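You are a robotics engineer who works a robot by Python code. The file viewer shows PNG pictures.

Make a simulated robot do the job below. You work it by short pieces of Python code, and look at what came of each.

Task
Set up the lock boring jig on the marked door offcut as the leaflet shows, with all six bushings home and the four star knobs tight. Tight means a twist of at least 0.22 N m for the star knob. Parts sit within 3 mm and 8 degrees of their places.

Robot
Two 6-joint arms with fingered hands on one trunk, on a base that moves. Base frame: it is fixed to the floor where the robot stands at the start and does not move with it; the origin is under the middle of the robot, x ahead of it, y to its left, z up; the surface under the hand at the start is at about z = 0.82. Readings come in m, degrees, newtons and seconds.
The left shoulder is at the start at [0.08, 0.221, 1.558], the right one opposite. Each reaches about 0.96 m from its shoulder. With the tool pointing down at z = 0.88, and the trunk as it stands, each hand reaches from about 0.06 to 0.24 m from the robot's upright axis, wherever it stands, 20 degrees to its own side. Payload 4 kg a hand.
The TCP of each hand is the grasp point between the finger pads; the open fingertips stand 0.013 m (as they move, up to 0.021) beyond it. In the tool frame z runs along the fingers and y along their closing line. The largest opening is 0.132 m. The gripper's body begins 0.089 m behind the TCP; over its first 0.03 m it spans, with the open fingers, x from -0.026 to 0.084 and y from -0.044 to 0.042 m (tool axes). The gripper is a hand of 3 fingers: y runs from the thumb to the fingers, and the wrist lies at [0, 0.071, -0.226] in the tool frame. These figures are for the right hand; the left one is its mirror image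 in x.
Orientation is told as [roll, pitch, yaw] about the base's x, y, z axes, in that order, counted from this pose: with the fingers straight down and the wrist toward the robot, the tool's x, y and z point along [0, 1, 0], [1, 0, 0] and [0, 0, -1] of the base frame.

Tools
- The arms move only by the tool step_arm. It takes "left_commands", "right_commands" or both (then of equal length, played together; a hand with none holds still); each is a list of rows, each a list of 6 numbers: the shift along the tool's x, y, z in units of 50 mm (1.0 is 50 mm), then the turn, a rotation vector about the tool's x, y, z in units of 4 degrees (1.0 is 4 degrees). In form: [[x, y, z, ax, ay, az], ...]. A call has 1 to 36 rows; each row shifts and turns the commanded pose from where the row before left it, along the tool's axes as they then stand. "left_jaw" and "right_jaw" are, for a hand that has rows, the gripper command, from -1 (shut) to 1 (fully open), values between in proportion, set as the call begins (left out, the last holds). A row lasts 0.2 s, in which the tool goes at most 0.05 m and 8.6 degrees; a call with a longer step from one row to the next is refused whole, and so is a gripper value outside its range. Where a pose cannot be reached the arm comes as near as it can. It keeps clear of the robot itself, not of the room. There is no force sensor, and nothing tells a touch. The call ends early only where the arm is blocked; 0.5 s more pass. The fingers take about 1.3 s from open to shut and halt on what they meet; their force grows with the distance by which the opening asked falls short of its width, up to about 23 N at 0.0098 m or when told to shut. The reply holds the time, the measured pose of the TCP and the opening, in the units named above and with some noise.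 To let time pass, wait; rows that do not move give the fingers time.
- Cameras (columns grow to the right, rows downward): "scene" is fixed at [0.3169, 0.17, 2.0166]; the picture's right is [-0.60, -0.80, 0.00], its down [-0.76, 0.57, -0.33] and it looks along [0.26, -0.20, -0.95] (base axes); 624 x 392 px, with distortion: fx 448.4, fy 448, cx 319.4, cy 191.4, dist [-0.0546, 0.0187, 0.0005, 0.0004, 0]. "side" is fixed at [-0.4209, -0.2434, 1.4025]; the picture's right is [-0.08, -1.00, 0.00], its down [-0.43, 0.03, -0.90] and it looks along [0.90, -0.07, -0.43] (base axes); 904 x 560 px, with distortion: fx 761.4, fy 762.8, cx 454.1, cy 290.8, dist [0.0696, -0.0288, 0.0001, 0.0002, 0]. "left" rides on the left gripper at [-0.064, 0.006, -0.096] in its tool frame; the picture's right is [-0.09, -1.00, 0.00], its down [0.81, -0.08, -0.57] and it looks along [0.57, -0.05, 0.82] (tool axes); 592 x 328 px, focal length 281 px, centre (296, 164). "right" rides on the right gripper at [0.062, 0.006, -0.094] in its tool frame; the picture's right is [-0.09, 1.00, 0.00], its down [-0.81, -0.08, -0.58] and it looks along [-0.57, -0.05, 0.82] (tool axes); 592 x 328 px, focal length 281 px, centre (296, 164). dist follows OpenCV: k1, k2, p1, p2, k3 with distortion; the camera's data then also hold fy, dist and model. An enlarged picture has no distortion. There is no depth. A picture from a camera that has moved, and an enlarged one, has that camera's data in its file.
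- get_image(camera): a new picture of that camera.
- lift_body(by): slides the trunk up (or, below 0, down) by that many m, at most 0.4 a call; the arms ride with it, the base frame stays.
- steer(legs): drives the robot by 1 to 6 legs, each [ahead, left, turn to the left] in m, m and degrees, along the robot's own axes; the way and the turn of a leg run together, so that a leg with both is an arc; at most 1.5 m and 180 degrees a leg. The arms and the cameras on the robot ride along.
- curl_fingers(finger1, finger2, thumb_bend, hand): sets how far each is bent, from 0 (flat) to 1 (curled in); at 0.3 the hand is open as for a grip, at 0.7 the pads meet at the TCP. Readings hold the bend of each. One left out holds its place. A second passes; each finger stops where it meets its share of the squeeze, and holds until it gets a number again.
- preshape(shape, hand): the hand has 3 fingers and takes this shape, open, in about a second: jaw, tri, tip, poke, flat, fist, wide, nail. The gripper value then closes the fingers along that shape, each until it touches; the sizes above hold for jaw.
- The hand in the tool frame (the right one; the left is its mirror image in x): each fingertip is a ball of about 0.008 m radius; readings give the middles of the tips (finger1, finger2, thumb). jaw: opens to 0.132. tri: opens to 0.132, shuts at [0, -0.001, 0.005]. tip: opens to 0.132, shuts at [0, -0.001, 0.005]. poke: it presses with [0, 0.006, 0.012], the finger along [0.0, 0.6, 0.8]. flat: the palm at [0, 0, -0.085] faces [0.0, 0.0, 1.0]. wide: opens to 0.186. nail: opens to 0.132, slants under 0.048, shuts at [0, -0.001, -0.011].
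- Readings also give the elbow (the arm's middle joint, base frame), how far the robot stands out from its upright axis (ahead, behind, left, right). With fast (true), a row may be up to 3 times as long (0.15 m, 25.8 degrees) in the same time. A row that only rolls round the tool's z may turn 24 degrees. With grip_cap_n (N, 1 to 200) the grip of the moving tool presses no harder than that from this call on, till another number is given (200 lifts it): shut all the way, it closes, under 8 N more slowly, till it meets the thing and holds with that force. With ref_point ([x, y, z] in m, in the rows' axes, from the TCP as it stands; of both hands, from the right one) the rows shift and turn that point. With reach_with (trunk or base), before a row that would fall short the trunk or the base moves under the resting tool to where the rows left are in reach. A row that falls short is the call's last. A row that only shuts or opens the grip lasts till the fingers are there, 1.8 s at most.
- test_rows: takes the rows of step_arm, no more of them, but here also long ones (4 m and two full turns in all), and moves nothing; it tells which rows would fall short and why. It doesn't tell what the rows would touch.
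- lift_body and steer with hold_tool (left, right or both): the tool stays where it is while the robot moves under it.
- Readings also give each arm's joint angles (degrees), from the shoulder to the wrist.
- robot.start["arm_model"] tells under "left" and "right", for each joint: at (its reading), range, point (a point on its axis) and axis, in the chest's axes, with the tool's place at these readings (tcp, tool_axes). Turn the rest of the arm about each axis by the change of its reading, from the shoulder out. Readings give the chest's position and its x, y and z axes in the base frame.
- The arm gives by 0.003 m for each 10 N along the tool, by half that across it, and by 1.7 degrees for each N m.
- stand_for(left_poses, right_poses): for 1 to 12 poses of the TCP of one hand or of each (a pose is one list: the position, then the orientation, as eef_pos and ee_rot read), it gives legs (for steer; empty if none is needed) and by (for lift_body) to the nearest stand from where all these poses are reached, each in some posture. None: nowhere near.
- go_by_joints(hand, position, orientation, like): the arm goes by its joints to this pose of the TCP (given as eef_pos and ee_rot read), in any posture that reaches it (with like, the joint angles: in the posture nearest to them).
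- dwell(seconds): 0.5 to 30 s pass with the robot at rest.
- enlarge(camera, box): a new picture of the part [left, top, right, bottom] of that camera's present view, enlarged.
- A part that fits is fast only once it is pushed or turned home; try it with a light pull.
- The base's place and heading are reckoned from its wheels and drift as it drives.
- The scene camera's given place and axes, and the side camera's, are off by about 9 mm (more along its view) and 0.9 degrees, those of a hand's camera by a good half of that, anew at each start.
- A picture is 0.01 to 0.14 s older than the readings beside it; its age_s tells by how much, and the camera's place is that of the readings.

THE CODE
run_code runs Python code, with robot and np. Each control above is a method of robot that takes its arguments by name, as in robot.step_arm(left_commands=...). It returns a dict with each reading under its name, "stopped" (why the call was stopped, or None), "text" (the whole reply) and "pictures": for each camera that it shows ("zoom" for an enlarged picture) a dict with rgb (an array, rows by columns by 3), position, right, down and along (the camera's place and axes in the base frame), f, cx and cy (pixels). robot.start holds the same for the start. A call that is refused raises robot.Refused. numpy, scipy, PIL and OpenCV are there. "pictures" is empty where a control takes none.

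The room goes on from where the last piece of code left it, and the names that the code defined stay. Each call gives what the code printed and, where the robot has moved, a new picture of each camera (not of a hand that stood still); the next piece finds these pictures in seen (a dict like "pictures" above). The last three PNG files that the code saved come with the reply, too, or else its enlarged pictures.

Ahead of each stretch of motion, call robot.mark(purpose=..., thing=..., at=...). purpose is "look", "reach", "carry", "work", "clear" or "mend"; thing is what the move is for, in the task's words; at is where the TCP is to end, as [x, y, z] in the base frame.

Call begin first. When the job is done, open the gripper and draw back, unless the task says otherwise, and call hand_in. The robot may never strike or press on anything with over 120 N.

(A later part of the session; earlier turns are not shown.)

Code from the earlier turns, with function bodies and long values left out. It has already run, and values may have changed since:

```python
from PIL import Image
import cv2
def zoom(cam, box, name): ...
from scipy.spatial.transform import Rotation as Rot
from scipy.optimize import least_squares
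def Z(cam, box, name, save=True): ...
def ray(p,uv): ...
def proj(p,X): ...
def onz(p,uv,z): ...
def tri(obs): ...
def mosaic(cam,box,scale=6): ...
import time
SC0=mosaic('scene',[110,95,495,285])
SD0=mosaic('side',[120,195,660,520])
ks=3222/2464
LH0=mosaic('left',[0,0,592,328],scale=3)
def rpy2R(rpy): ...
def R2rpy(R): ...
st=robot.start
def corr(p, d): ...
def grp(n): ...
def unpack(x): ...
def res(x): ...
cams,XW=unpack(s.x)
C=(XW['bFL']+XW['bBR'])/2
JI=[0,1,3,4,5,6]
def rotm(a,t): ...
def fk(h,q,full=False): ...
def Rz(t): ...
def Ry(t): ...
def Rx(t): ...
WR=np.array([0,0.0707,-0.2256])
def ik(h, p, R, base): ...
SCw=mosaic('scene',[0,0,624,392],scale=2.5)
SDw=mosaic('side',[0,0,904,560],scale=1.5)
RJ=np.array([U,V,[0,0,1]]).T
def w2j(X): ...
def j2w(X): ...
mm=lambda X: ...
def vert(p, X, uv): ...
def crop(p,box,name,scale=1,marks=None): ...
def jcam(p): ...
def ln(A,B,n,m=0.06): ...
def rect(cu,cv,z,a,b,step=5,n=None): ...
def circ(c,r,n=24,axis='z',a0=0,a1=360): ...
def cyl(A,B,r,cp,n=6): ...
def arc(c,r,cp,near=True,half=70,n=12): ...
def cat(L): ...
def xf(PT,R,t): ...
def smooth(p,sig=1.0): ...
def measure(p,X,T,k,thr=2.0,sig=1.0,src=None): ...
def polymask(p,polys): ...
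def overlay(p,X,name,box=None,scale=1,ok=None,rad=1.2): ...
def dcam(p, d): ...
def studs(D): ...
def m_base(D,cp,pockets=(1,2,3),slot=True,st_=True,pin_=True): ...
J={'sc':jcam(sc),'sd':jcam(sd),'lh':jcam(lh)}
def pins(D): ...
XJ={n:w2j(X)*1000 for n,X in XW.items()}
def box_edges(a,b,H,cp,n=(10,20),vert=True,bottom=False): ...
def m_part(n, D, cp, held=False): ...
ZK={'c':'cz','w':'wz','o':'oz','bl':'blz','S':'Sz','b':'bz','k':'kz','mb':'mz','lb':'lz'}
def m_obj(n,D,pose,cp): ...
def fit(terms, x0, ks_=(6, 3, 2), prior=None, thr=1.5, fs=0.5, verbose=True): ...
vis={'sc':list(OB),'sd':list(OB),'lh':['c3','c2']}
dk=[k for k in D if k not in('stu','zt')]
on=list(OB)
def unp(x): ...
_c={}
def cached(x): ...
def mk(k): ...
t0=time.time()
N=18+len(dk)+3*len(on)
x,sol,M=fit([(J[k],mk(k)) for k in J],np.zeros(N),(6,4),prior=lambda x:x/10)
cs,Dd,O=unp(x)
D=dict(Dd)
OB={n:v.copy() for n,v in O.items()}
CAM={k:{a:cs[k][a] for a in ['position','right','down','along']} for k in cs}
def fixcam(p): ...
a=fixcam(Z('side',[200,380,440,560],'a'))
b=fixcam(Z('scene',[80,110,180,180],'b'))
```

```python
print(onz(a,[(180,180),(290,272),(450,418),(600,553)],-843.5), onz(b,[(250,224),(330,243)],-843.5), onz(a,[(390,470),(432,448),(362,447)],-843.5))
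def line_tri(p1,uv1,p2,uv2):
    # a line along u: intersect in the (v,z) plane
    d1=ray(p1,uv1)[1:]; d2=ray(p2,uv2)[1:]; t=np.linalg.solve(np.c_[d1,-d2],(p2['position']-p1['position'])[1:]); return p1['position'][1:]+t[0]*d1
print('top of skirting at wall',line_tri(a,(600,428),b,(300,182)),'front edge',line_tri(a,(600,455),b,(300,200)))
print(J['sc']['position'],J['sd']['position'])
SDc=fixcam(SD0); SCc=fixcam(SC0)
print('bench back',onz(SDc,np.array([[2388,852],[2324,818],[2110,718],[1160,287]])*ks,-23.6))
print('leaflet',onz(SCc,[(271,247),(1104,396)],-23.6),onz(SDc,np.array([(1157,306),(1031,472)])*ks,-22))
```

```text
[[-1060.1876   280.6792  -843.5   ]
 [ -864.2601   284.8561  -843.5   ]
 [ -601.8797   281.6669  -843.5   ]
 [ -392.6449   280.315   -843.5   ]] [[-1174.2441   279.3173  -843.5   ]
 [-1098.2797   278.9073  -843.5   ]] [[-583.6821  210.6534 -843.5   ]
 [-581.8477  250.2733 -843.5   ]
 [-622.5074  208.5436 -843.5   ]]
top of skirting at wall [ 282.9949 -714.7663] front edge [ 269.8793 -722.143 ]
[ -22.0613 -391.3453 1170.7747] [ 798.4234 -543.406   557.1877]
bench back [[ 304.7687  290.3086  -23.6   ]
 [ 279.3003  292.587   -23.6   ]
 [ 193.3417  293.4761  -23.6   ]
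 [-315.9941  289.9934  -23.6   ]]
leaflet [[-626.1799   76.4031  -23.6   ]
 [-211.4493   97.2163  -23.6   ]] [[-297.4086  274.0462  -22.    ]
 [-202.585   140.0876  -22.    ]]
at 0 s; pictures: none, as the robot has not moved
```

```python
def RJt(phi,lean=0,side=0):
    # tool orientation in the jig frame: phi = heading of tool y from +V (ccw); lean: hand's top toward the robot (about U); side: about V
    y=np.array([-np.sin(np.radians(phi)),np.cos(np.radians(phi)),0]); z=np.array([0,0,-1.]); x=np.cross(y,z)
    return Ry(np.radians(side))@Rx(np.radians(lean))@np.c_[x,y,z]
print(R2rpy(RJ@RJt(0)),R2rpy(RJ@RJt(180)), RJt(-90,90))
def ikj(h,p,R,stand,cz):  # stand: u,v (mm) of the robot's middle, heading from +V ; jig-frame pose in mm
    S=ik(h,np.asarray(p)/1000,R,[stand[0]/1000,stand[1]/1000,stand[2]+90,cz-0.8443]); return S
def marg(h,p,R,stand,cz):
    S=ikj(h,p,R,stand,cz)
    if not S: return -99
    return max(min(m,(q[2]-18)/2) for q,m,_,_ in S)
TASK={
'c1':[((-343,-14,-12),RJt(180)),((-343,-14,100),RJt(180)),((-80,7.5,100),RJt(180)),((-80,7.5,5),RJt(180))],
'c3':[((-218,-22,-12),RJt(180)),((100,7.5,100),RJt(180)),((100,7.5,5),RJt(180))],
'w':[((-509,-22,5),RJt(180)),((-509,-22,110),RJt(180)),((0,7.5,110),RJt(180)),((0,7.5,30),RJt(180))],
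'bl':[((264,260,27),RJt(-95,45)),((264,240,130),RJt(-95,45)),((-80,-75,130),RJt(-90,45)),((-80,-75,37),RJt(-90,45))],
'mb':[((270,139,2),RJt(-90)),((270,139,80),RJt(-90))],
'mbi':[((-80,-140,29),RJt(-90,90)),((-80,-90,29),RJt(-90,90))],
'S4':[((204,255,17),RJt(-150,15)),((204,255,100),RJt(-150,15))],
'o':[((-33,188,-6),RJt(-90)),((-33,188,90),RJt(-90)),((-19,-2,90),RJt(-90)),((-19,-2,52),RJt(-90))]}
def best(t,stand,h='right'):
    return max((min(marg(h,p,R,stand,cz) for p,R in TASK[t]),cz) for cz in np.arange(1.2,1.59,0.035))
hd=20
for vs in [-340,-300,-260,-220]:
    for us in [80,120,160,200,300,400]:
        off=Rz(np.radians(hd+90))@np.array([76.3,-221,0]); stand=(us-off[0],vs-off[1],hd)
        print(us,vs,' '.join('%s:%d@%.2f'%(t,*best(t,stand)) for t in TASK))
```

```text
[  0.      0.    -51.035] [  0.      0.    128.965] [[-0.  1.  0.]
 [ 0.  0.  1.]
 [ 1.  0. -0.]]
80 -340 c1:22@1.48 c3:-2@1.58 w:4@1.37 bl:16@1.48 mb:8@1.51 mbi:21@1.51 S4:34@1.34 o:15@1.48
120 -340 c1:22@1.41 c3:-2@1.58 w:5@1.30 bl:19@1.48 mb:9@1.51 mbi:25@1.48 S4:34@1.34 o:17@1.48
160 -340 c1:22@1.37 c3:7@1.58 w:-99@1.58 bl:21@1.48 mb:10@1.55 mbi:28@1.44 S4:32@1.37 o:19@1.44
200 -340 c1:16@1.37 c3:13@1.51 w:-99@1.58 bl:21@1.48 mb:13@1.55 mbi:30@1.41 S4:31@1.41 o:18@1.44
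300 -340 c1:4@1.23 c3:20@1.37 w:-99@1.58 bl:22@1.37 mb:18@1.51 mbi:32@1.34 S4:23@1.48 o:19@1.37
400 -340 c1:-99@1.58 c3:7@1.30 w:-99@1.58 bl:27@1.23 mb:22@1.48 mbi:33@1.27 S4:10@1.55 o:15@1.30
80 -300 c1:25@1.48 c3:-1@1.58 w:7@1.41 bl:16@1.51 mb:9@1.55 mbi:0@1.55 S4:36@1.37 o:19@1.51
120 -300 c1:24@1.44 c3:-1@1.58 w:5@1.34 bl:19@1.51 mb:10@1.55 mbi:10@1.55 S4:36@1.37 o:21@1.48
160 -300 c1:22@1.41 c3:10@1.58 w:-5@1.23 bl:18@1.48 mb:12@1.55 mbi:15@1.51 S4:35@1.41 o:22@1.48
200 -300 c1:19@1.37 c3:17@1.51 w:-99@1.58 bl:17@1.55 mb:14@1.55 mbi:19@1.48 S4:33@1.44 o:23@1.44
300 -300 c1:5@1.27 c3:20@1.41 w:-99@1.58 bl:20@1.55 mb:21@1.55 mbi:25@1.41 S4:23@1.51 o:22@1.41
400 -300 c1:-99@1.58 c3:8@1.30 w:-99@1.58 bl:21@1.23 mb:25@1.51 mbi:27@1.30 S4:8@1.58 o:19@1.34
80 -260 c1:23@1.51 c3:0@1.58 w:6@1.41 bl:20@1.51 mb:10@1.58 mbi:-12@1.55 S4:37@1.41 o:22@1.51
120 -260 c1:22@1.48 c3:0@1.58 w:3@1.37 bl:22@1.51 mb:12@1.58 mbi:-2@1.55 S4:38@1.41 o:24@1.51
160 -260 c1:21@1.44 c3:15@1.58 w:-1@1.27 bl:23@1.51 mb:14@1.58 mbi:5@1.55 S4:36@1.44 o:25@1.48
200 -260 c1:18@1.41 c3:22@1.51 w:-99@1.58 bl:23@1.51 mb:16@1.58 mbi:10@1.51 S4:33@1.48 o:25@1.48
300 -260 c1:6@1.30 c3:19@1.44 w:-99@1.58 bl:25@1.55 mb:22@1.58 mbi:18@1.44 S4:24@1.55 o:27@1.41
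400 -260 c1:-99@1.58 c3:10@1.34 w:-99@1.58 bl:24@1.51 mb:26@1.55 mbi:22@1.34 S4:4@1.58 o:21@1.37
80 -220 c1:24@1.51 c3:2@1.58 w:7@1.44 bl:20@1.51 mb:7@1.58 mbi:-21@1.55 S4:37@1.44 o:25@1.55
120 -220 c1:22@1.48 c3:2@1.58 w:0@1.37 bl:23@1.55 mb:9@1.58 mbi:-11@1.55 S4:38@1.44 o:25@1.51
160 -220 c1:21@1.44 c3:20@1.58 w:-3@1.30 bl:25@1.51 mb:11@1.58 mbi:-3@1.55 S4:36@1.48 o:27@1.51
200 -220 c1:18@1.41 c3:21@1.55 w:-99@1.58 bl:28@1.51 mb:14@1.58 mbi:2@1.51 S4:36@1.48 o:26@1.51
300 -220 c1:4@1.34 c3:17@1.44 w:-99@1.58 bl:28@1.55 mb:23@1.58 mbi:11@1.48 S4:25@1.58 o:28@1.44
400 -220 c1:-99@1.58 c3:8@1.37 w:-99@1.58 bl:26@1.51 mb:29@1.55 mbi:17@1.37 S4:0@1.20 o:20@1.41
at 0 s; pictures: none, as the robot has not moved
```

```python
from scipy.spatial.transform import Slerp
# jig frame in the robot's reported base frame (re-estimated after each drive): rotation, origin (m)
lhW=LH0
GEO=dict(R=RJ.copy(),C=C.copy())
def J2W(p,R=None): 
    q=GEO['R']@(np.asarray(p,float)/1000)+GEO['C']
    return q if R is None else (q,GEO['R']@R)
def W2J(p,R=None):
    q=GEO['R'].T@(np.asarray(p,float)-GEO['C'])*1000
    return q if R is None else (q,GEO['R'].T@R)
LAST=dict(robot.start); LOG=[]
CMD={h:(np.array(st[h+'_eef_pos']),rpy2R(st[h+'_ee_rot'])) for h in['left','right']}
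def meas(h='right',r=None):
    r=r or LAST; return np.array(r[h+'_eef_pos']),rpy2R(r[h+'_ee_rot'])
def basepose(r=None):
    r=r or LAST; c=r['chest position']; return [c[0],c[1],r['robot x, y, heading'][2],c[2]]
def rv(R): return Rot.from_matrix(R).as_rotvec()
def path(poses,vmax=0.04,wmax=7.0,blend=0.03,nmin=1,ease=2.0,n=None):
    # poses: world (p,R) list, first = present; corners rounded, speed eased; returns the row poses
    Pp=[];Q=[]
    for (a,Ra),(b,Rb) in zip(poses[:-1],poses[1:]):
        L=max(np.linalg.norm(b-a)/vmax,np.degrees(np.linalg.norm(rv(Ra.T@Rb)))/wmax); m=max(2,int(L*40)); t=np.arange(m)/m
        Pp+=list(a+t[:,None]*(b-a)); w=rv(Ra.T@Rb); Q+=list((Rot.from_matrix(Ra)*Rot.from_rotvec(t[:,None]*w)).as_quat())
    Pp.append(poses[-1][0]); Q.append(Rot.from_matrix(poses[-1][1]).as_quat()); Pp=np.array(Pp); Q=np.array(Q)
    for i in range(1,len(Q)):
        if Q[i]@Q[i-1]<0: Q[i]*=-1
    k=min(int(blend/vmax*40),len(Pp)-2)
    if k>1 and len(poses)>2:
        def sm(A):
            B=np.concatenate([2*A[0]-A[k:0:-1],A,2*A[-1]-A[-2:-k-2:-1]]); ker=np.ones(2*k+1)/(2*k+1)
            return np.stack([np.convolve(B[:,i],ker,'valid') for i in range(A.shape[1])],1)
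        Pp=sm(Pp); Q=sm(Q)
    Rr=Rot.from_quat(Q); ds=np.maximum(np.linalg.norm(np.diff(Pp,axis=0),axis=1)/vmax,np.degrees((Rr[:-1].inv()*Rr[1:]).magnitude())/wmax)+1e-9
    S=np.r_[0,np.cumsum(ds)]; N=n or max(nmin,int(np.ceil(S[-1]+min(ease,1.5*np.sqrt(S[-1])))))
    t=(np.arange(N)+0.5); v=np.minimum(1,np.minimum(t,N-t)/max(ease,1e-3)); s_=np.cumsum(v)/v.sum()*S[-1]; s_[-1]=S[-1]
    Rs=Slerp(S,Rr)(np.clip(s_,0,S[-1])).as_matrix()
    out=[(np.array([np.interp(a,S,Pp[:,i]) for i in range(3)]),R) for a,R in zip(s_,Rs)]
    out[-1]=poses[-1]; return out
def torows(cur,pl):
    rows=[]; p,R=cur
    for q,Rq in pl:
        rows.append([float(a) for a in np.r_[R.T@(q-p)/0.05,np.degrees(rv(R.T@Rq))/4]]); p,R=q,Rq
    return rows
def ikpath(h,pl,base=None,show=True,q0=None):
    base=base or basepose(); q=np.array(LAST[h+'_joint angles'])[JI] if q0 is None else q0; out=[]
    for p,R in pl:
        S=ik(h,p,R,base)
        if not S: out.append(np.full(6,np.nan)); continue
        q=min(S,key=lambda a:np.abs(a[0]-q).sum())[0]; out.append(q)
    out=np.array(out)
    if show: print(h,len(pl),'rows; q min',np.nanmin(out,0).round(0),'max',np.nanmax(out,0).round(0),'step',np.nanmax(np.abs(np.diff(out,axis=0))).round(0) if len(out)>1 else 0,'unreach',int(np.isnan(out[:,0]).sum()))
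    return out
def JP(p,R): return J2W(p,R)
pr1=path([CMD['right'],JP((470,110,140),RJt(95,8)),JP((250,20,150),RJt(140,10))])
pr2=path([pr1[-1],JP((-10,0,190),RJt(180))])
q=ikpath('right',pr1); print(q.round(0)); q=ikpath('right',pr2,q0=q[-1]); print(q.round(0))
sh=np.array([0.0798,0.2211,0]); pL,RL=CMD['left']
pl=path([CMD['left']]+[(sh+Rz(np.radians(a))@(pL-sh),Rz(np.radians(a))@RL) for a in(15,30,45,60)],n=len(pr1))
ikpath('left',pl); print([W2J(p).round(0) for p,_ in pl][::2]); print(np.abs(torows(CMD['left'],pl)).max(0))
print('stove top',tri([(fixcam(SCw),(1381,494)),(fixcam(SDw),(1049,659))]), 'ring',tri([(fixcam(SCw),(1291,566)),(fixcam(SDw),(867,668))]),tri([(fixcam(SCw),(1283,406)),(fixcam(SDw),(976,563))]))
```

```text
right 15 rows; q min [   1.  -19.   82.  -48. -108.  -95.] max [ 63.  10. 118. -37. -88. -71.] step 8.0 unreach 0
[[  63.   10.   82.  -37. -108.  -71.]
 [  61.    7.   86.  -38. -106.  -74.]
 [  59.    4.   91.  -39. -103.  -78.]
 [  57.    0.   96.  -40. -101.  -82.]
 [  55.   -3.  101.  -40.  -98.  -86.]
 [  53.   -6.  105.  -40.  -94.  -90.]
 [  51.   -9.  109.  -40.  -91.  -93.]
 [  47.  -12.  113.  -41.  -89.  -95.]
 [  40.  -15.  115.  -42.  -88.  -95.]
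 [  33.  -17.  117.  -43.  -88.  -94.]
 [  25.  -19.  118.  -44.  -89.  -93.]
 [  17.  -19.  118.  -45.  -90.  -92.]
 [   9.  -19.  118.  -47.  -91.  -92.]
 [   3.  -19.  118.  -47.  -91.  -92.]
 [   1.  -18.  118.  -48.  -92.  -92.]]
right 9 rows; q min [ -17.  -18.   96.  -47.  -93. -118.] max [  0.  11. 117. -37. -89. -93.] step 5.0 unreach 0
[[   0.  -18.  117.  -47.  -92.  -93.]
 [  -3.  -15.  116.  -47.  -93.  -96.]
 [  -6.  -11.  114.  -46.  -93.  -99.]
 [  -9.   -7.  111.  -44.  -93. -103.]
 [ -12.   -3.  108.  -43.  -93. -107.]
 [ -14.    2.  105.  -41.  -92. -110.]
 [ -15.    6.  101.  -39.  -91. -114.]
 [ -16.   10.   97.  -37.  -90. -117.]
 [ -17.   11.   96.  -37.  -89. -118.]]
left 15 rows; q min [ -27.   46.   24.   18. -113.   28.] max [  32.   50.   31.   19. -109.   29.] step 5.0 unreach 0
[array([-76., -59., 143.]), array([-146.,  -95.,  143.]), array([-222., -144.,  143.]), array([-289., -205.,  143.]), array([-343., -278.,  143.]), array([-389., -356.,  143.]), array([-418., -442.,  143.]), array([-432., -485.,  143.])]
[0.8154 0.4816 0.0014 0.002  0.     1.1599]
stove top (array([480.233 , 147.0453,  34.4924]), [1.2892071361148252, 1.289207136114827]) ring (array([392.4183,  41.8609,  32.8819]), [0.21223236019057376, 0.21223236019059802]) (array([365.8621, 225.6817,  33.8139]), [0.7524573621081893, 0.7524573621081385])
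at 0 s; pictures: none, as the robot has not moved
```

```python
def upd(r):
    LAST.update({k:v for k,v in r.items() if k!='pictures'}); LOG.append({k:v for k,v in r.items() if k!='pictures'})
def report(h='right'):
    p,R=meas(h); pc,Rc=CMD[h]; pj,Rj=W2J(p,R)
    print(f"t={LAST['time']} {h} jig",pj.round(1),'err(jig mm)',(GEO['R'].T@(p-pc)*1000).round(1),'rot err',(GEO['R'].T@np.degrees(rv(R@Rc.T))).round(2),'w',LAST[h+'_width'],'tips',(np.array(LAST[h+'_fingertips'])*1000).round(1).tolist(),'q',np.array(LAST[h+'_joint angles'])[JI],'chest',LAST['chest position'][2],'stopped',LAST['stopped'])
def run(right=None,left=None,quiet=False,**kw):
    if right is not None: kw['right_commands']=torows(CMD['right'],right)
    if left is not None: kw['left_commands']=torows(CMD['left'],left)
    r=robot.step_arm(**kw); upd(r)
    for h,pl in(('right',right),('left',left)):
        if pl is not None:
            CMD[h]=pl[-1]
            if not quiet or r['stopped']: report(h)
    if r['stopped']: print(r['text'])
    return r
def test(right=None,left=None):
    kw={}
    if right is not None: kw['right_commands']=torows(CMD['right'],right)
    if left is not None: kw['left_commands']=torows(CMD['left'],left)
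    r=robot.test_rows(**kw); print(r['text']); return r
def mark(purpose,thing,p): robot.mark(purpose=purpose,thing=thing,at=[float(round(a,4)) for a in p])
r=test(pr1,pl)
```

```text
every row is in reach
left fingertips at the last pose, as now bent (base frame): [[0.622, 0.553, 0.981], [0.601, 0.565, 0.981], [0.537, 0.43, 0.982]]
right fingertips at the last pose, as now bent (base frame): [[0.354, -0.255, 0.98], [0.378, -0.255, 0.983], [0.362, -0.402, 1.003]]
at 0 s; pictures: scene, side
```

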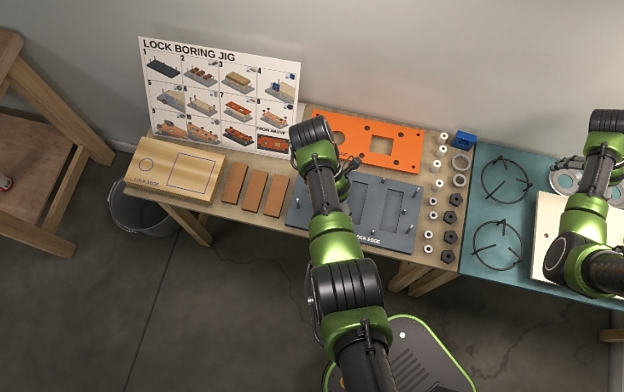

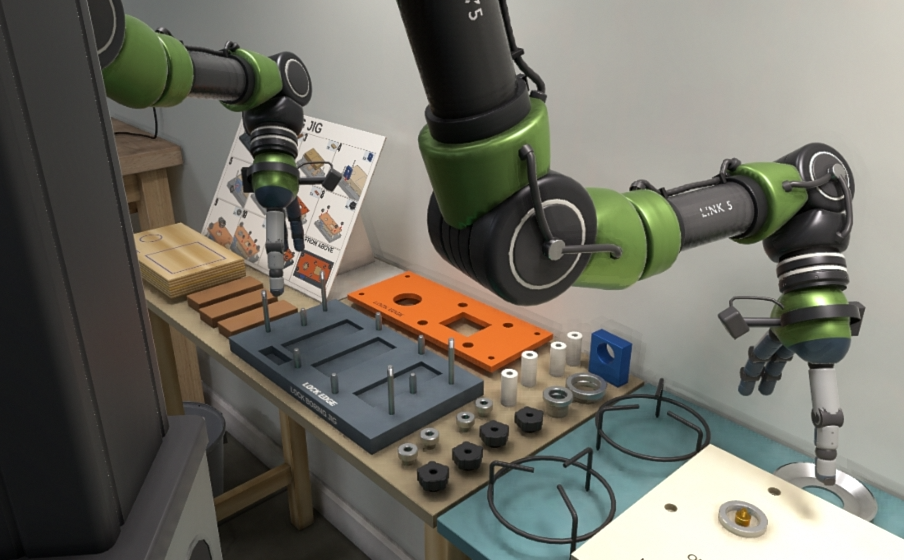

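```python
mark('reach','packer',pr1[-1][0])
r=run(pr1,pl)
print(r['text'])
p=r['pictures']['right']; pm,Rm=meas(); print(Rm.T@(p['position']-pm),Rm.T@p['right'],Rm.T@p['along'])
pm,Rm=CMD['right']; print(Rm.T@(p['position']-pm),Rm.T@p['right'],Rm.T@p['along'])
```

```text
t=3.6 right jig [248.6  19.3 151.3] err(jig mm) [-1.4 -0.7  1.3] rot err [ 0.5  -0.12 -0.2 ] w 0.1321 tips [[12.0, 73.8, 4.7], [-11.6, 74.1, 5.3], [0.1, -75.5, 3.5]] q [  1.2 -18.9 118.  -47.9 -91.3 -92.1] chest 1.5572 stopped None
t=3.6 left jig [-433.7 -487.4  140. ] err(jig mm) [-2.  -2.4 -2.6] rot err [ 0.04 -0.09 -0.  ] w 0.1318 tips [[-11.9, 74.7, 4.9], [12.3, 74.0, 5.3], [0.5, -75.1, 4.2]] q [  32.4   48.9   25.7   18.6 -110.1   28.4] chest 1.5572 stopped None
time: 3.6
left_eef_pos: [0.5763, 0.4957, 0.9843]
left_ee_rot: [0.1, 0.1, 60.0]
left_width: 0.1318
left_shape: jaw
left_bend: [0.3, 0.3, 0.3]
left_fingertips: [[-0.0119, 0.0747, 0.0049], [0.0123, 0.074, 0.0053], [0.0005, -0.0751, 0.0042]]
left_joint angles: [32.4, 48.9, 0.0, 25.7, 18.6, -110.1, 28.4]
left_elbow: [0.3386, 0.3864, 1.3399]
right_eef_pos: [0.3645, -0.3273, 0.9956]
right_ee_rot: [-6.7, 8.1, 88.3]
right_width: 0.1321
right_shape: jaw
right_bend: [0.3, 0.3, 0.3]
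right_fingertips: [[0.012, 0.0738, 0.0047], [-0.0116, 0.0741, 0.0053], [0.0001, -0.0755, 0.0035]]
right_joint angles: [1.2, -18.9, 0.0, 118.0, -47.9, -91.3, -92.1]
right_elbow: [-0.0057, -0.2195, 1.1907]
left joints allow a turn about the tool's z of: [10.0, -140.0]
right joints allow a turn about the tool's z of: [30.0, -70.0]
trunk travel left (down, up): [-0.811, 0.029]
robot x, y, heading: [0.0063, -0.0015, 0.1]
stands out: [0.676, 0.29, 0.622, 0.414]
chest position: [0.0027, 0.001, 1.5572]
chest axes: [[1.0, 0.0, -0.0021], [0.0, 1.0, -0.0007], [0.0021, 0.0007, 1.0]]
Traceback (most recent call last):
  File "code22", line 5, in <module>
    p=r['pictures']['right']; pm,Rm=meas(); print(Rm.T@(p['position']-pm),Rm.T@p['right'],Rm.T@p['along'])
      ~~~~~~~~~~~~~^^^^^^^^^
KeyError: 'right'
at 4 s; pictures: scene, right, left, side
```

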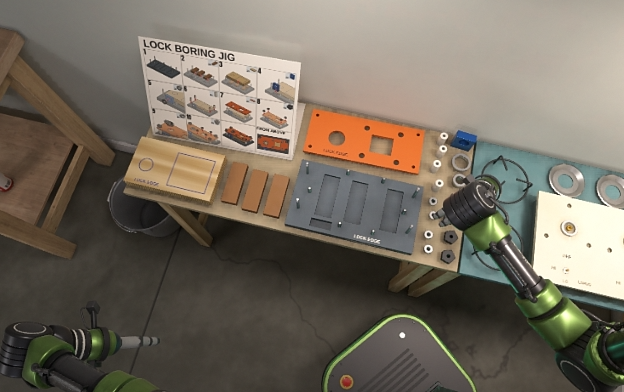

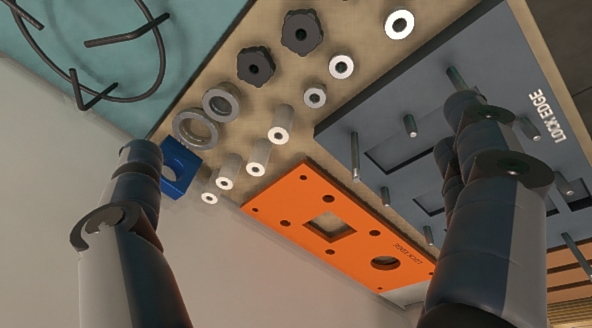

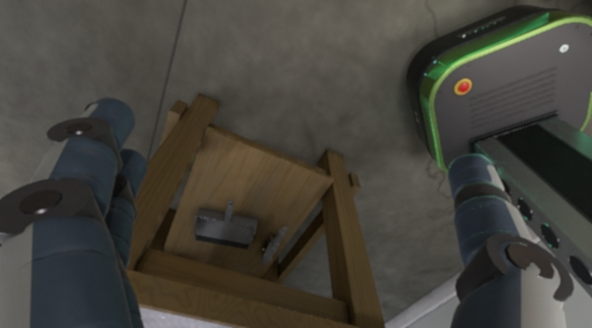

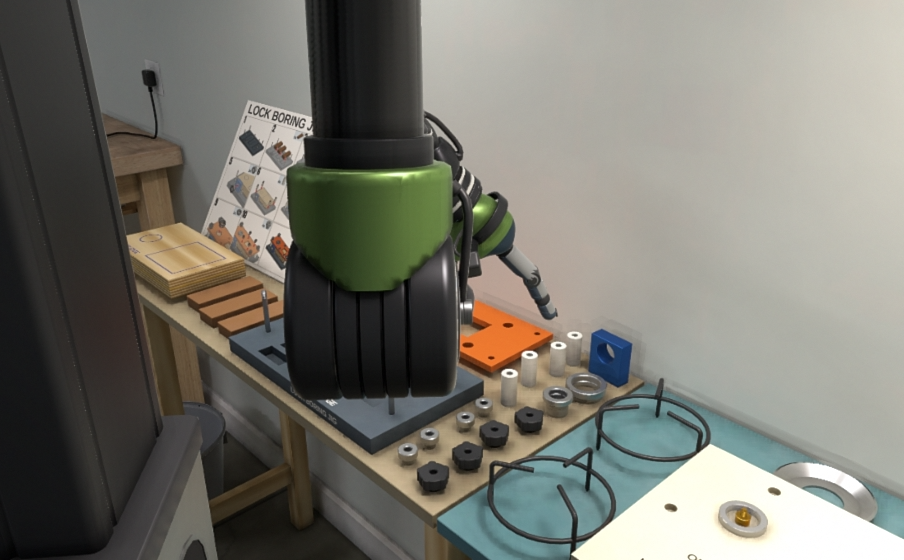

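```python
for p,rr in((seen['right'],LAST),(robot.start['pictures']['right'],robot.start)):
    pm,Rm=meas('right',rr); print(Rm.T@(p['position']-pm),Rm.T@p['right'],Rm.T@p['along'])
def mosaic(cam,box,scale=6,ov=0.96):
    base=robot.start['pictures'][cam]; H,W=base['rgb'].shape[:2]
    box=[max(0,box[0]),max(0,box[1]),min(W,box[2]),min(H,box[3])]
    tw,th=W/scale,H/scale
    nx=max(1,int(np.ceil((box[2]-box[0]-tw-1)/(tw*ov)))+1); ny=max(1,int(np.ceil((box[3]-box[1]-th-1)/(th*ov)))+1)
    tiles=[]
    for x0 in np.linspace(box[0],box[2]-tw,nx) if nx>1 else [np.clip((box[0]+box[2]-tw)/2,0,W-tw)]:
        for y0 in np.linspace(box[1],box[3]-th,ny) if ny>1 else [np.clip((box[1]+box[3]-th)/2,0,H-th)]:
            tiles.append(robot.enlarge(camera=cam,box=[int(x0),int(y0),min(W,int(x0+tw)+1),min(H,int(y0+th)+1)])['pictures']['zoom'])
    if len(tiles)==1: t=dict(tiles[0]); t['cam']=cam; return t
    f=float(np.mean([t['f'] for t in tiles]))
    lo=np.min([[-t['cx']/t['f'],-t['cy']/t['f']] for t in tiles],0); hi=np.max([[(t['rgb'].shape[1]-t['cx'])/t['f'],(t['rgb'].shape[0]-t['cy'])/t['f']] for t in tiles],0)
    w,h=((hi-lo)*f).astype(int); cx,cy=-lo*f
    acc=np.zeros((h,w,3),np.float32); wt=np.zeros((h,w),np.float32)
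    for t in tiles:
        s=f/t['f']
        M=np.array([[s,0,cx-s*t['cx']+0.5*s-0.5],[0,s,cy-s*t['cy']+0.5*s-0.5]])
        hh,ww=t['rgb'].shape[:2]
        m=np.minimum.outer(np.minimum(np.arange(hh),np.arange(hh)[::-1]),np.minimum(np.arange(ww),np.arange(ww)[::-1])).astype(np.float32)
        m=np.clip(m,0.05,20)**2
        im=cv2.warpAffine(t['rgb'].astype(np.float32),M,(w,h),flags=cv2.INTER_CUBIC,borderMode=cv2.BORDER_REPLICATE); mm_=cv2.warpAffine(m,M,(w,h))
        acc+=im*mm_[...,None]; wt+=mm_
    out={k:tiles[0][k] for k in ['position','right','down','along']}
    out.update(f=f,cx=cx,cy=cy,rgb=np.clip(acc/np.maximum(wt,1e-6)[...,None],0,255).astype(np.uint8),cam=cam)
    return out
def Rc(p):
    R=np.array([p['right'],p['down'],p['along']]).T; u_,_,vt=np.linalg.svd(R); return u_@vt
def setcam(p,pos,R):
    q=dict(p); q['position']=np.array(pos,float); q['right'],q['down'],q['along']=R.T; return q
t0=time.time()
H1=mosaic('right',[0,0,592,328],2.88); H1['rd']=dict(LAST); print(H1['position'],seen['right']['position'],time.time()-t0)
SC1=mosaic('scene',[280,100,430,262],6); print(time.time()-t0)
Image.fromarray(H1['rgb']).save('a.png'); Image.fromarray(SC1['rgb']).save('b.png')
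```

```text
[ 0.0627  0.0052 -0.0933] [-0.0925  0.9957 -0.0025] [-0.5716 -0.051   0.8189]
[ 0.0612  0.0062 -0.0946] [-0.0936  0.9956 -0.0017] [-0.5738 -0.0526  0.8173]
[ 0.2919 -0.308   1.0794] [ 0.2919 -0.308   1.0794] 9.535232067108154
17.044653177261353
at 4 s; pictures: a.png, b.png
```

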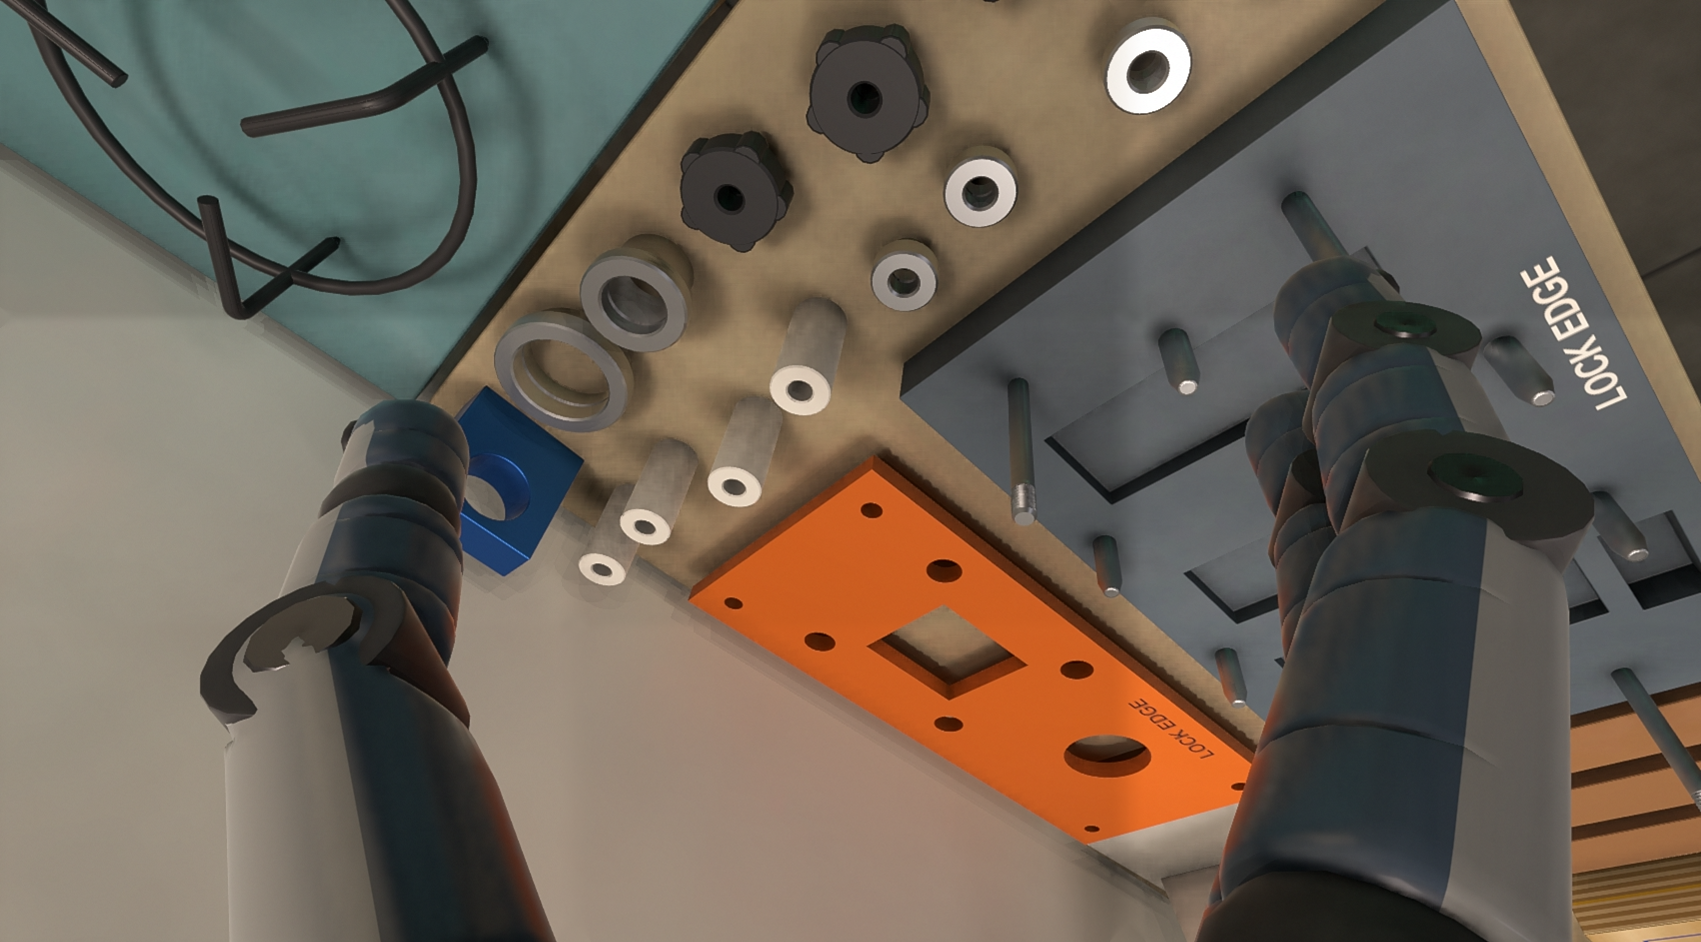

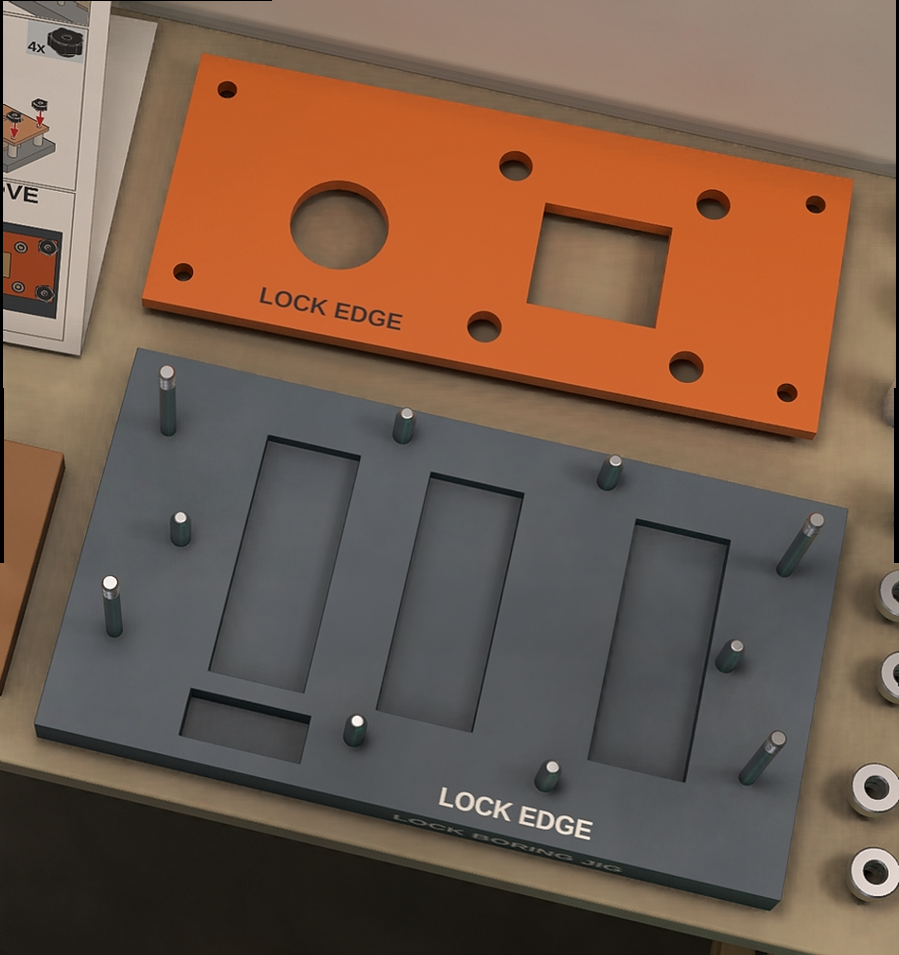

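```python
def typ(n): return n[0] if n not in('bl','mb','lb') else n
POSE={n:(Rz(np.radians(OB[n][2])),np.array([OB[n][0],OB[n][1],D[ZK[typ(n)]]])) for n in OB}
def m_at(n,pose,cp,held=False):
    R,o=pose; return xf(m_part(n,D,R.T@(cp-o),held),R,o)
def solids(n):
    t=typ(n)
    if t=='c': return [('b',(0,0,-9.5),(22,60,9.5))]
    if t=='w': return [('b',(0,0,-17.5),(124.5,69.4,17.5))]
    if t=='o': return [('b',(0,0,-5),(167,70,5))]
    if t=='bl': return [('b',(0,0,-32),(27.7,10.7,32))]
    return {'S':[('c',11,0,-47)],'b':[('c',12,0,-10),('c',8,-10,-20)],'k':[('c',20,0,-15),('c',11,-15,-22)],'mb':[('c',20,0,-8),('c',15.5,-8,-29)],'lb':[('c',28,0,-10),('c',24,-10,-20)]}[t]
def hit(sol,A,B):
    d=B-A
    with np.errstate(all='ignore'):
        if sol[0]=='b':
            c,hh=np.array(sol[1]),np.array(sol[2]); t1=(c-hh-A)/d; t2=(c+hh-A)/d
            lo=np.minimum(t1,t2).max(1); hi=np.maximum(t1,t2).min(1)
        else:
            _,r,z1,z0=sol; a=(d[:,:2]**2).sum(1); b=d[:,:2]@A[:2]; c=A[:2]@A[:2]-r*r; q=np.sqrt(b*b-a*c)
            t1=(z0-A[2])/d[:,2]; t2=(z1-A[2])/d[:,2]
            lo=np.maximum((-b-q)/a,np.minimum(t1,t2)); hi=np.minimum((-b+q)/a,np.maximum(t1,t2))
    return (lo<hi)&(hi>0)&(lo<1-2.5/np.linalg.norm(d,axis=1))
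def grow(sol,g): return ('b',sol[1],np.array(sol[2])+g) if sol[0]=='b' else ('c',sol[1]+g,sol[2]+g,sol[3]-g)
def capsule_hit(A,B,P0,P1,r):
    out=np.zeros(len(B),bool); d=B-A; L2_=(d*d).sum(1)
    for t in np.linspace(0,1,max(2,int(np.linalg.norm(P1-P0)/(r*0.5))+1)):
        c=P0+t*(P1-P0); s_=np.clip(d@(c-A)/L2_,0,1); out|=np.linalg.norm(A+s_[:,None]*d-c,axis=1)<r
    return out
def handcaps(rd,toolpose=None,arm=True):
    p,R=toolpose or W2J(*meas('right',rd)); caps=[]
    for i,t in enumerate(np.array(rd['right_fingertips'])*1000):
        g=1 if i<2 else -1; y=abs(t[1]); b=np.array([t[0],g*28,-88.]); k=np.array([t[0],g*(30+0.45*y),-42.]); k2=np.array([t[0],g*(14+0.8*y),t[2]-22])
        caps+=[(p+R@t,p+R@k2,10.5),(p+R@k2,p+R@k,15),(p+R@k,p+R@b,16)]
    if arm:
        w=p+R@WR*1000; e=W2J(rd['right_elbow']); s_=W2J(np.array(rd['chest position'])+Rz(np.radians(rd['robot x, y, heading'][2]))@[0.0763,-0.221,0])
        caps+=[(p+R@[0,0,-115],p+R@[0,15,-150],50),(p+R@[0,15,-150],w,58),(w,e,62),(e,e+1,100),(e,s_,70),(p+R@[70,6,-100],p+R@[20,6,-125],18)]
    return caps
def visible(X,cp,skip=(),caps=(),poses=None):
    poses=poses or POSE; v=np.ones(len(X),bool)
    for n,(R,o) in poses.items():
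        if n in skip: continue
        for sol in solids(n): v&=~hit(grow(sol,0.8),R.T@(cp-o),(X-o)@R)
    for (u,v_),r,hh in [(a,4,70) for a in studs(D).values()]+[(a,5,27) for a in pins(D)]:
        o=np.array([u,v_,0]); own=np.hypot(X[:,0]-u,X[:,1]-v_)<r+0.5
        v&=~hit(('c',r+0.8,hh,0),cp-o,X-o)|own
    v&=~hit(('b',(0,0,-19),(174.5,97,5)),cp,X)
    if 'base' not in skip: v&=~hit(('b',(0,0,-12),(174.5,97,11.8)),cp,X)
    for P0,P1,r in caps: v&=~capsule_hit(cp,X,P0,P1,r)
    return v
def static_pts(cam,caps,exclude=()):
    cp=cam['position']; L=[]
    X,T=m_base(D,cp); v=visible(X,cp,('base',),caps); L.append((X[v],T[v]))
    for n in POSE:
        if n in exclude or typ(n)=='k': continue
        X,T=m_at(n,POSE[n],cp); v=visible(X,cp,(n,),caps); L.append((X[v],T[v]))
    X,T=cat(L); uv=proj(cam,X); H,W=cam['rgb'].shape[:2]
    v=((X-cp)@cam['along']>20)&(uv>0).all(1)&(uv<[W,H]).all(1)
    return X[v],T[v]
def coarse(cam,X,T,rad=30):
    # 2D shift that best lays the model's edges on the picture's
    g=smooth(cam,1.5); gx=np.gradient(g,axis=1); gy=np.gradient(g,axis=0)
    uv=proj(cam,X); t=proj(cam,X+0.2*T)-uv; t/=np.linalg.norm(t,axis=1,keepdims=True)+1e-9; H,W=g.shape[:2]; best=(-1,0,0)
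    for dx in range(-rad,rad+1,2):
        for dy in range(-rad,rad+1,2):
            i=np.clip((uv+[dx,dy]).astype(int),0,[W-1,H-1]); s_=np.minimum(np.abs(-t[:,1:2]*gx[i[:,1],i[:,0]]+t[:,0:1]*gy[i[:,1],i[:,0]]).mean(1),5).sum()
            if s_>best[0]: best=(s_,dx,dy)
    return best[1:]
def loccam(cam,exclude=(),rad=30,ks_=(12,7,4,2.5),name=None,hand=True,maxd=600):
    R=Rc(cam); tp=(cam['position']-R@TC_R.T@TC_t,R@TC_R.T) if hand else None
    caps=handcaps(cam['rd'],tp,arm=not hand)
    X,T=static_pts(cam,caps,exclude); v=np.linalg.norm(X-cam['position'],axis=1)<maxd; X,T=X[v],T[v]
    if rad:
        dx,dy=coarse(cam,X,T,rad); smooth(cam,1.0); d=np.median((X-cam['position'])@cam['along'])
        cam=setcam(cam,cam['position']-R@np.array([dx,dy,0])*d/cam['f'],R)
    x,sol,M=fit([(cam,lambda x:(dcam(cam,x),(X,T)))],np.zeros(6),ks_,prior=lambda x:x/30,verbose=False)
    c=dcam(cam,x); m,n,ok=M[0]; e=np.abs(((proj(c,X)-m)*n).sum(1)); cov=np.linalg.inv(sol.jac.T@sol.jac)*0.5**2
    print('loccam n',len(X),'inl',int((ok&(e<1)).sum()),'med',np.median(e[ok]).round(2),'sd',np.sqrt(np.diag(cov)).round(2))
    if name: overlay(c,X,name,None,1,ok&(e<1))
    return c
TC_t=np.array([62,5.7,-94.]); _p=seen['right']; TC_R=meas()[1].T@Rc(_p)   # nominal mount
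MOUNT=dict(t=np.zeros(3),R=np.eye(3))   # true camera in the given camera's frame
def predcam(p):
    pos,R=W2J(p['position'],Rc(p)); q=setcam(p,pos+R@MOUNT['t'],R@MOUNT['R']); q['given']=(np.array(p['position']),Rc(p)); return q
c0=predcam(H1); h1=loccam(c0,rad=40,name='a.png')
print(h1['position']-c0['position'],np.degrees(rv(Rc(h1)@Rc(c0).T)))
```

```text
loccam n 1032 inl 351 med 0.76 sd [0.1  0.13 0.09 0.37 0.29 0.25]
[-0.1732 -2.8165  6.2715] [ 0.5288 -0.0509 -0.2301]
at 4 s; pictures: a.png
```

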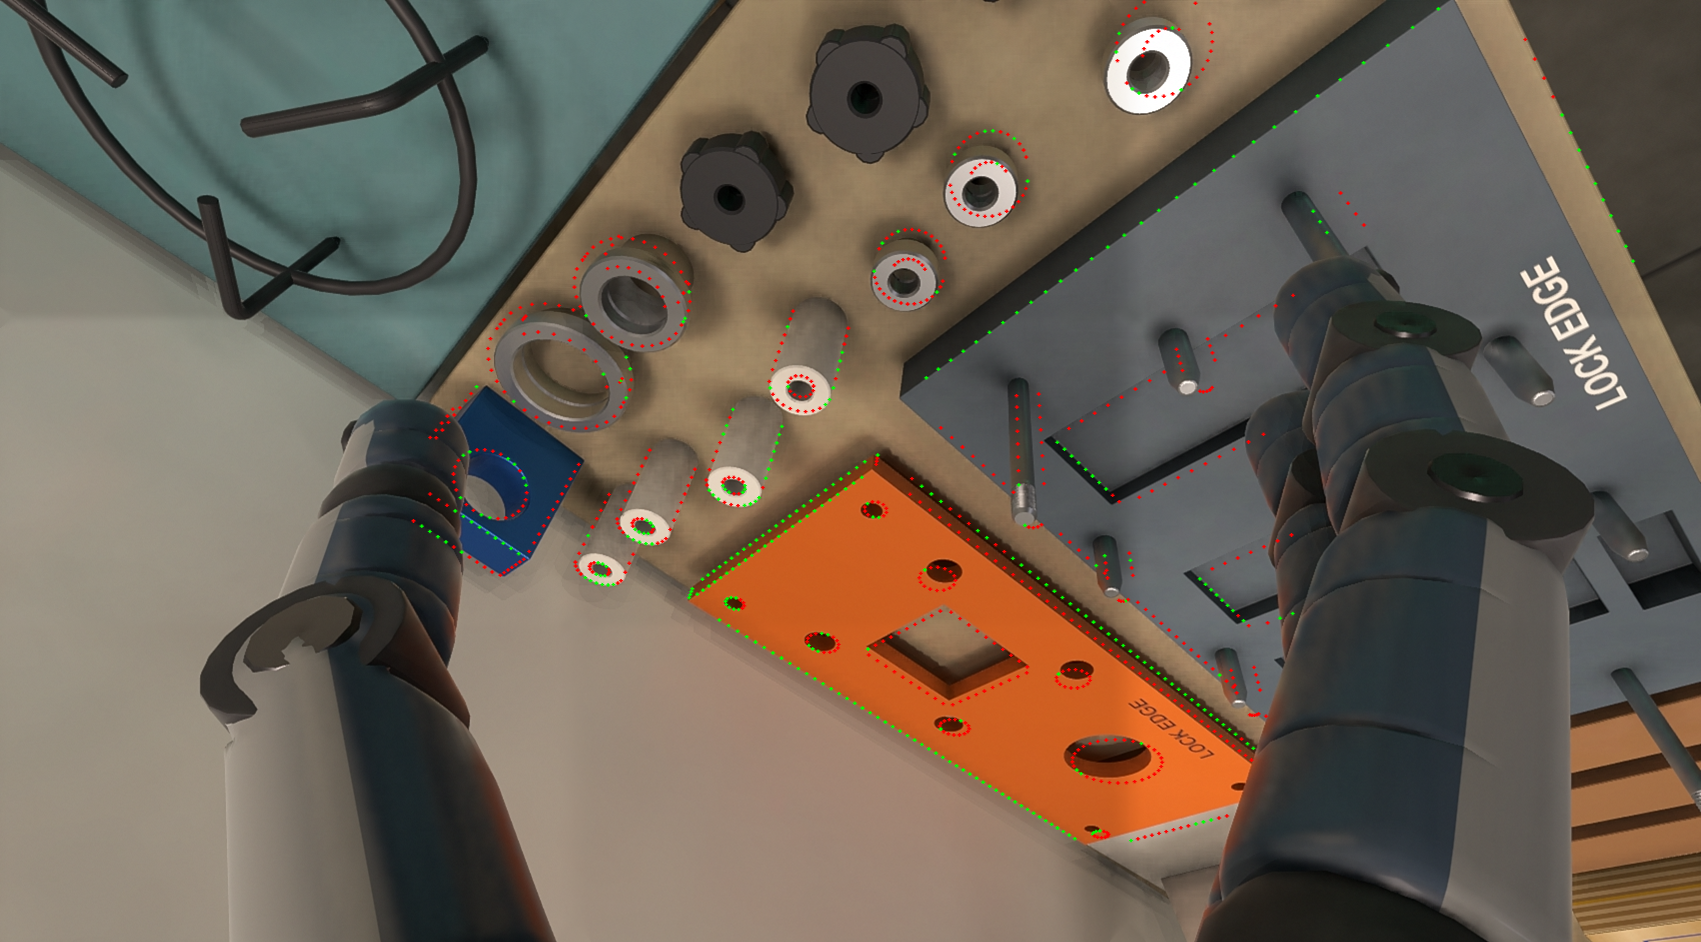

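```python
D.update(oov=-4,osv=45,oqv=55.5)
_old=m_part
def m_part(n,D,cp,held=False):
    if n=='o':
        L=box_edges(D['oL'],D['oW'],D['oH'],cp,(50,25),bottom=True)+rect(D['oqu'],D['oov'],0,D['oqw'],D['oqv'],n=(10,10))+[circ((D['oru'],D['orv'],0),D['orr'],32)]
        for a in(1,-1):
            for b in(1,-1): L.append(circ((a*D['ohu'],b*D['ohv'],0),D['ohr'],12)); L.append(circ((D['osu1'] if a>0 else D['osu2'],D['oov']+b*D['osv'],0),D['osr'],16))
        return cat(L)
    return _old(n,D,cp,held)
def pnp(cam,X,uv):
    s_=least_squares(lambda x:np.r_[(proj(dcam(cam,x),X)-uv).ravel(),x/30],np.zeros(6)); print('pnp rms',np.sqrt(np.mean(s_.fun[:-6]**2)).round(2),s_.x.round(1)); return dcam(cam,s_.x)
c1=pnp(c0,np.array([POSE[n][1] for n in['S1','S2','S3','S4','b2','b3','b4','k3','k4']]+[(174.8,97.4,0),(174.8,-97.4,0),(-30,-68.5,28.7),(60,-68.5,28.7),(131,7.4,28.7),(150,59.4,69.6)]),
  np.array([(800,390),(734,486),(645,526),(602,569),(1148,70),(980,192),(904,282),(865,98),(730,198),(900,397),(1452,0),(1637,555),(1543,398),(1187,388),(1024,520)]))
h1=loccam(c1,rad=0,ks_=(5,3,2.5),name='a.png')
print(h1['position']-c0['position'],np.degrees(rv(Rc(h1)@Rc(c0).T)))
```

```text
pnp rms 0.91 [ 5.3 -6.8 14.4  0.7  5.   0.1]
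loccam n 1065 inl 952 med 0.16 sd [0.06 0.07 0.07 0.26 0.16 0.13]
[ 4.8216 -6.2659 14.1564] [-0.0994  0.175  -0.0223]
at 4 s; pictures: a.png
```

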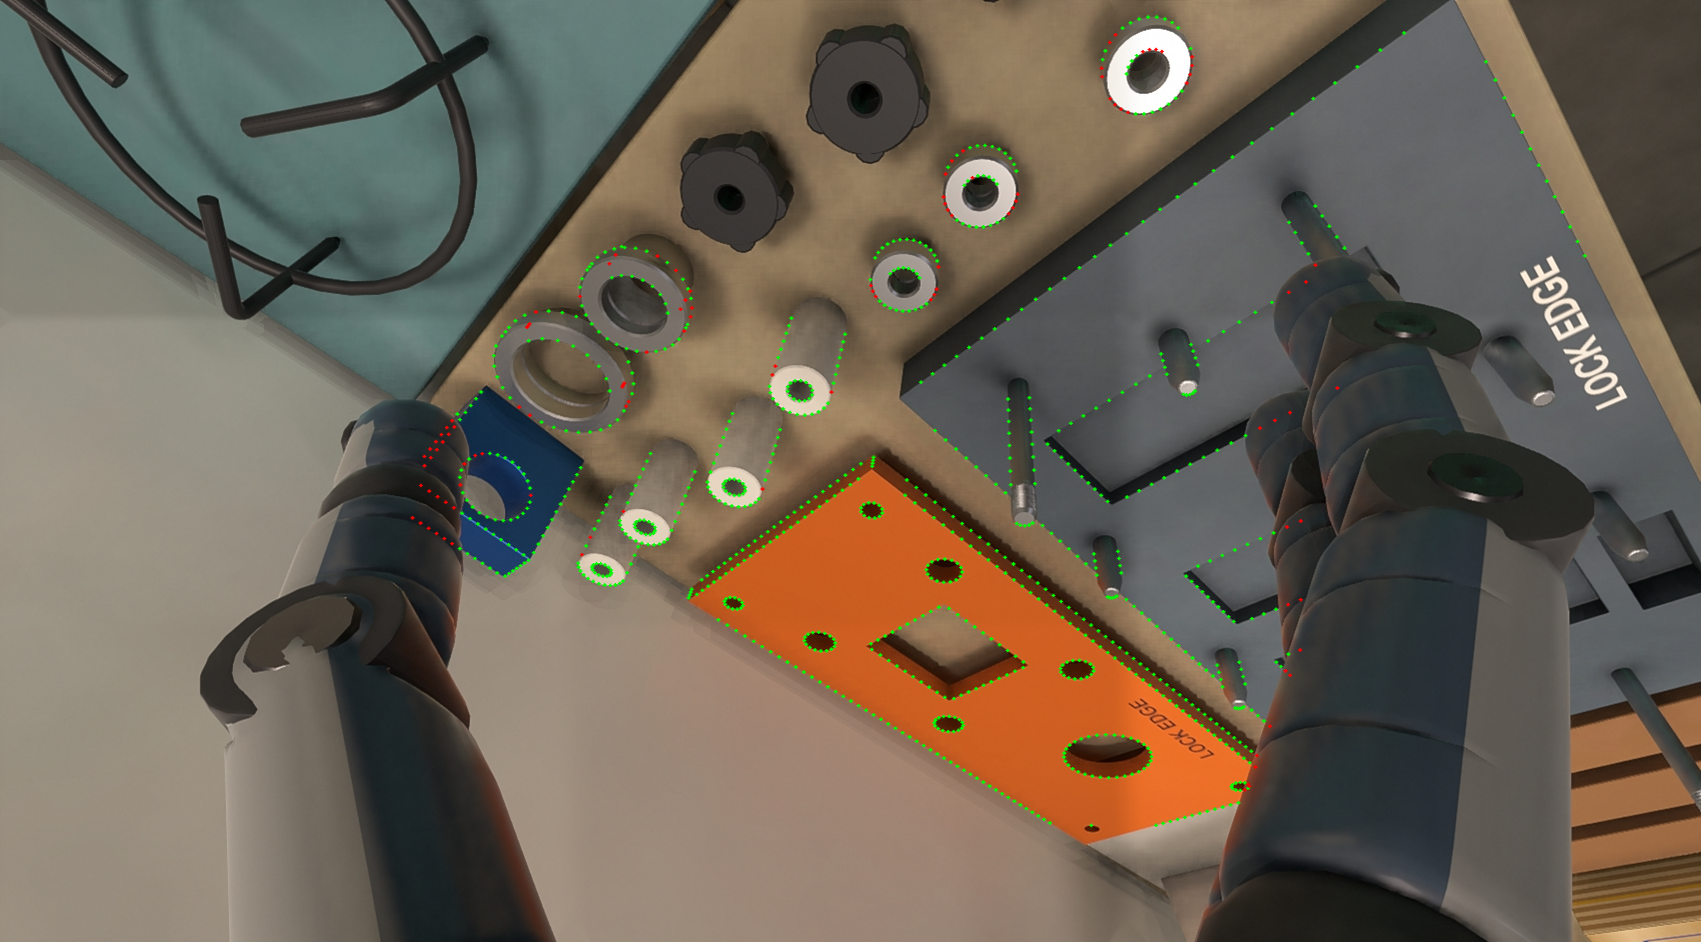

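```python
def tipsJ(rd=None,h='right'):
    rd=rd or LAST; p,R=W2J(*meas(h,rd)); return p+np.array(rd[h+'_fingertips'])*1000@R.T
def balls(cam,T,r=8,n=40):
    out=[]
    for t in T:
        d=t-cam['position']; d/=np.linalg.norm(d); a=np.cross(d,[0.1,0.2,1]); a/=np.linalg.norm(a); b=np.cross(d,a); th=np.linspace(0,2*np.pi,n,endpoint=False)
        out.append(t+r*(np.cos(th)[:,None]*a+np.sin(th)[:,None]*b))
    return np.concatenate(out)
def boxat(cam,X,scale=6):
    base=robot.start['pictures'][cam]; H,W=base['rgb'].shape[:2]; b=dict(base); b.update(CAM[{'scene':'sc','side':'sd'}[cam]]); uv=proj(b,np.atleast_2d(X)); return [*(uv.min(0)),*(uv.max(0))]
def fsnap(cam,X,pad=8,scale=6):
    b=boxat(cam,X); q=fixcam(mosaic(cam,[b[0]-pad,b[1]-pad,b[2]+pad,b[3]+pad],scale)); q['rd']=dict(LAST); return q
T=tipsJ()
im1=overlay(h1,balls(h1,T),None,(200,200,1500,650)); im2=overlay(c0,balls(c0,T),None,(200,200,1500,650)); Image.fromarray(np.vstack([im1,im2])).save('a.png')
sd1=fsnap('side',T[2]); overlay(sd1,balls(sd1,T),'b.png'); sc1=fsnap('scene',T[:2]); overlay(sc1,balls(sc1,T),'c.png',None,2);
```

```text
at 4 s; pictures: a.png, b.png, c.png
```

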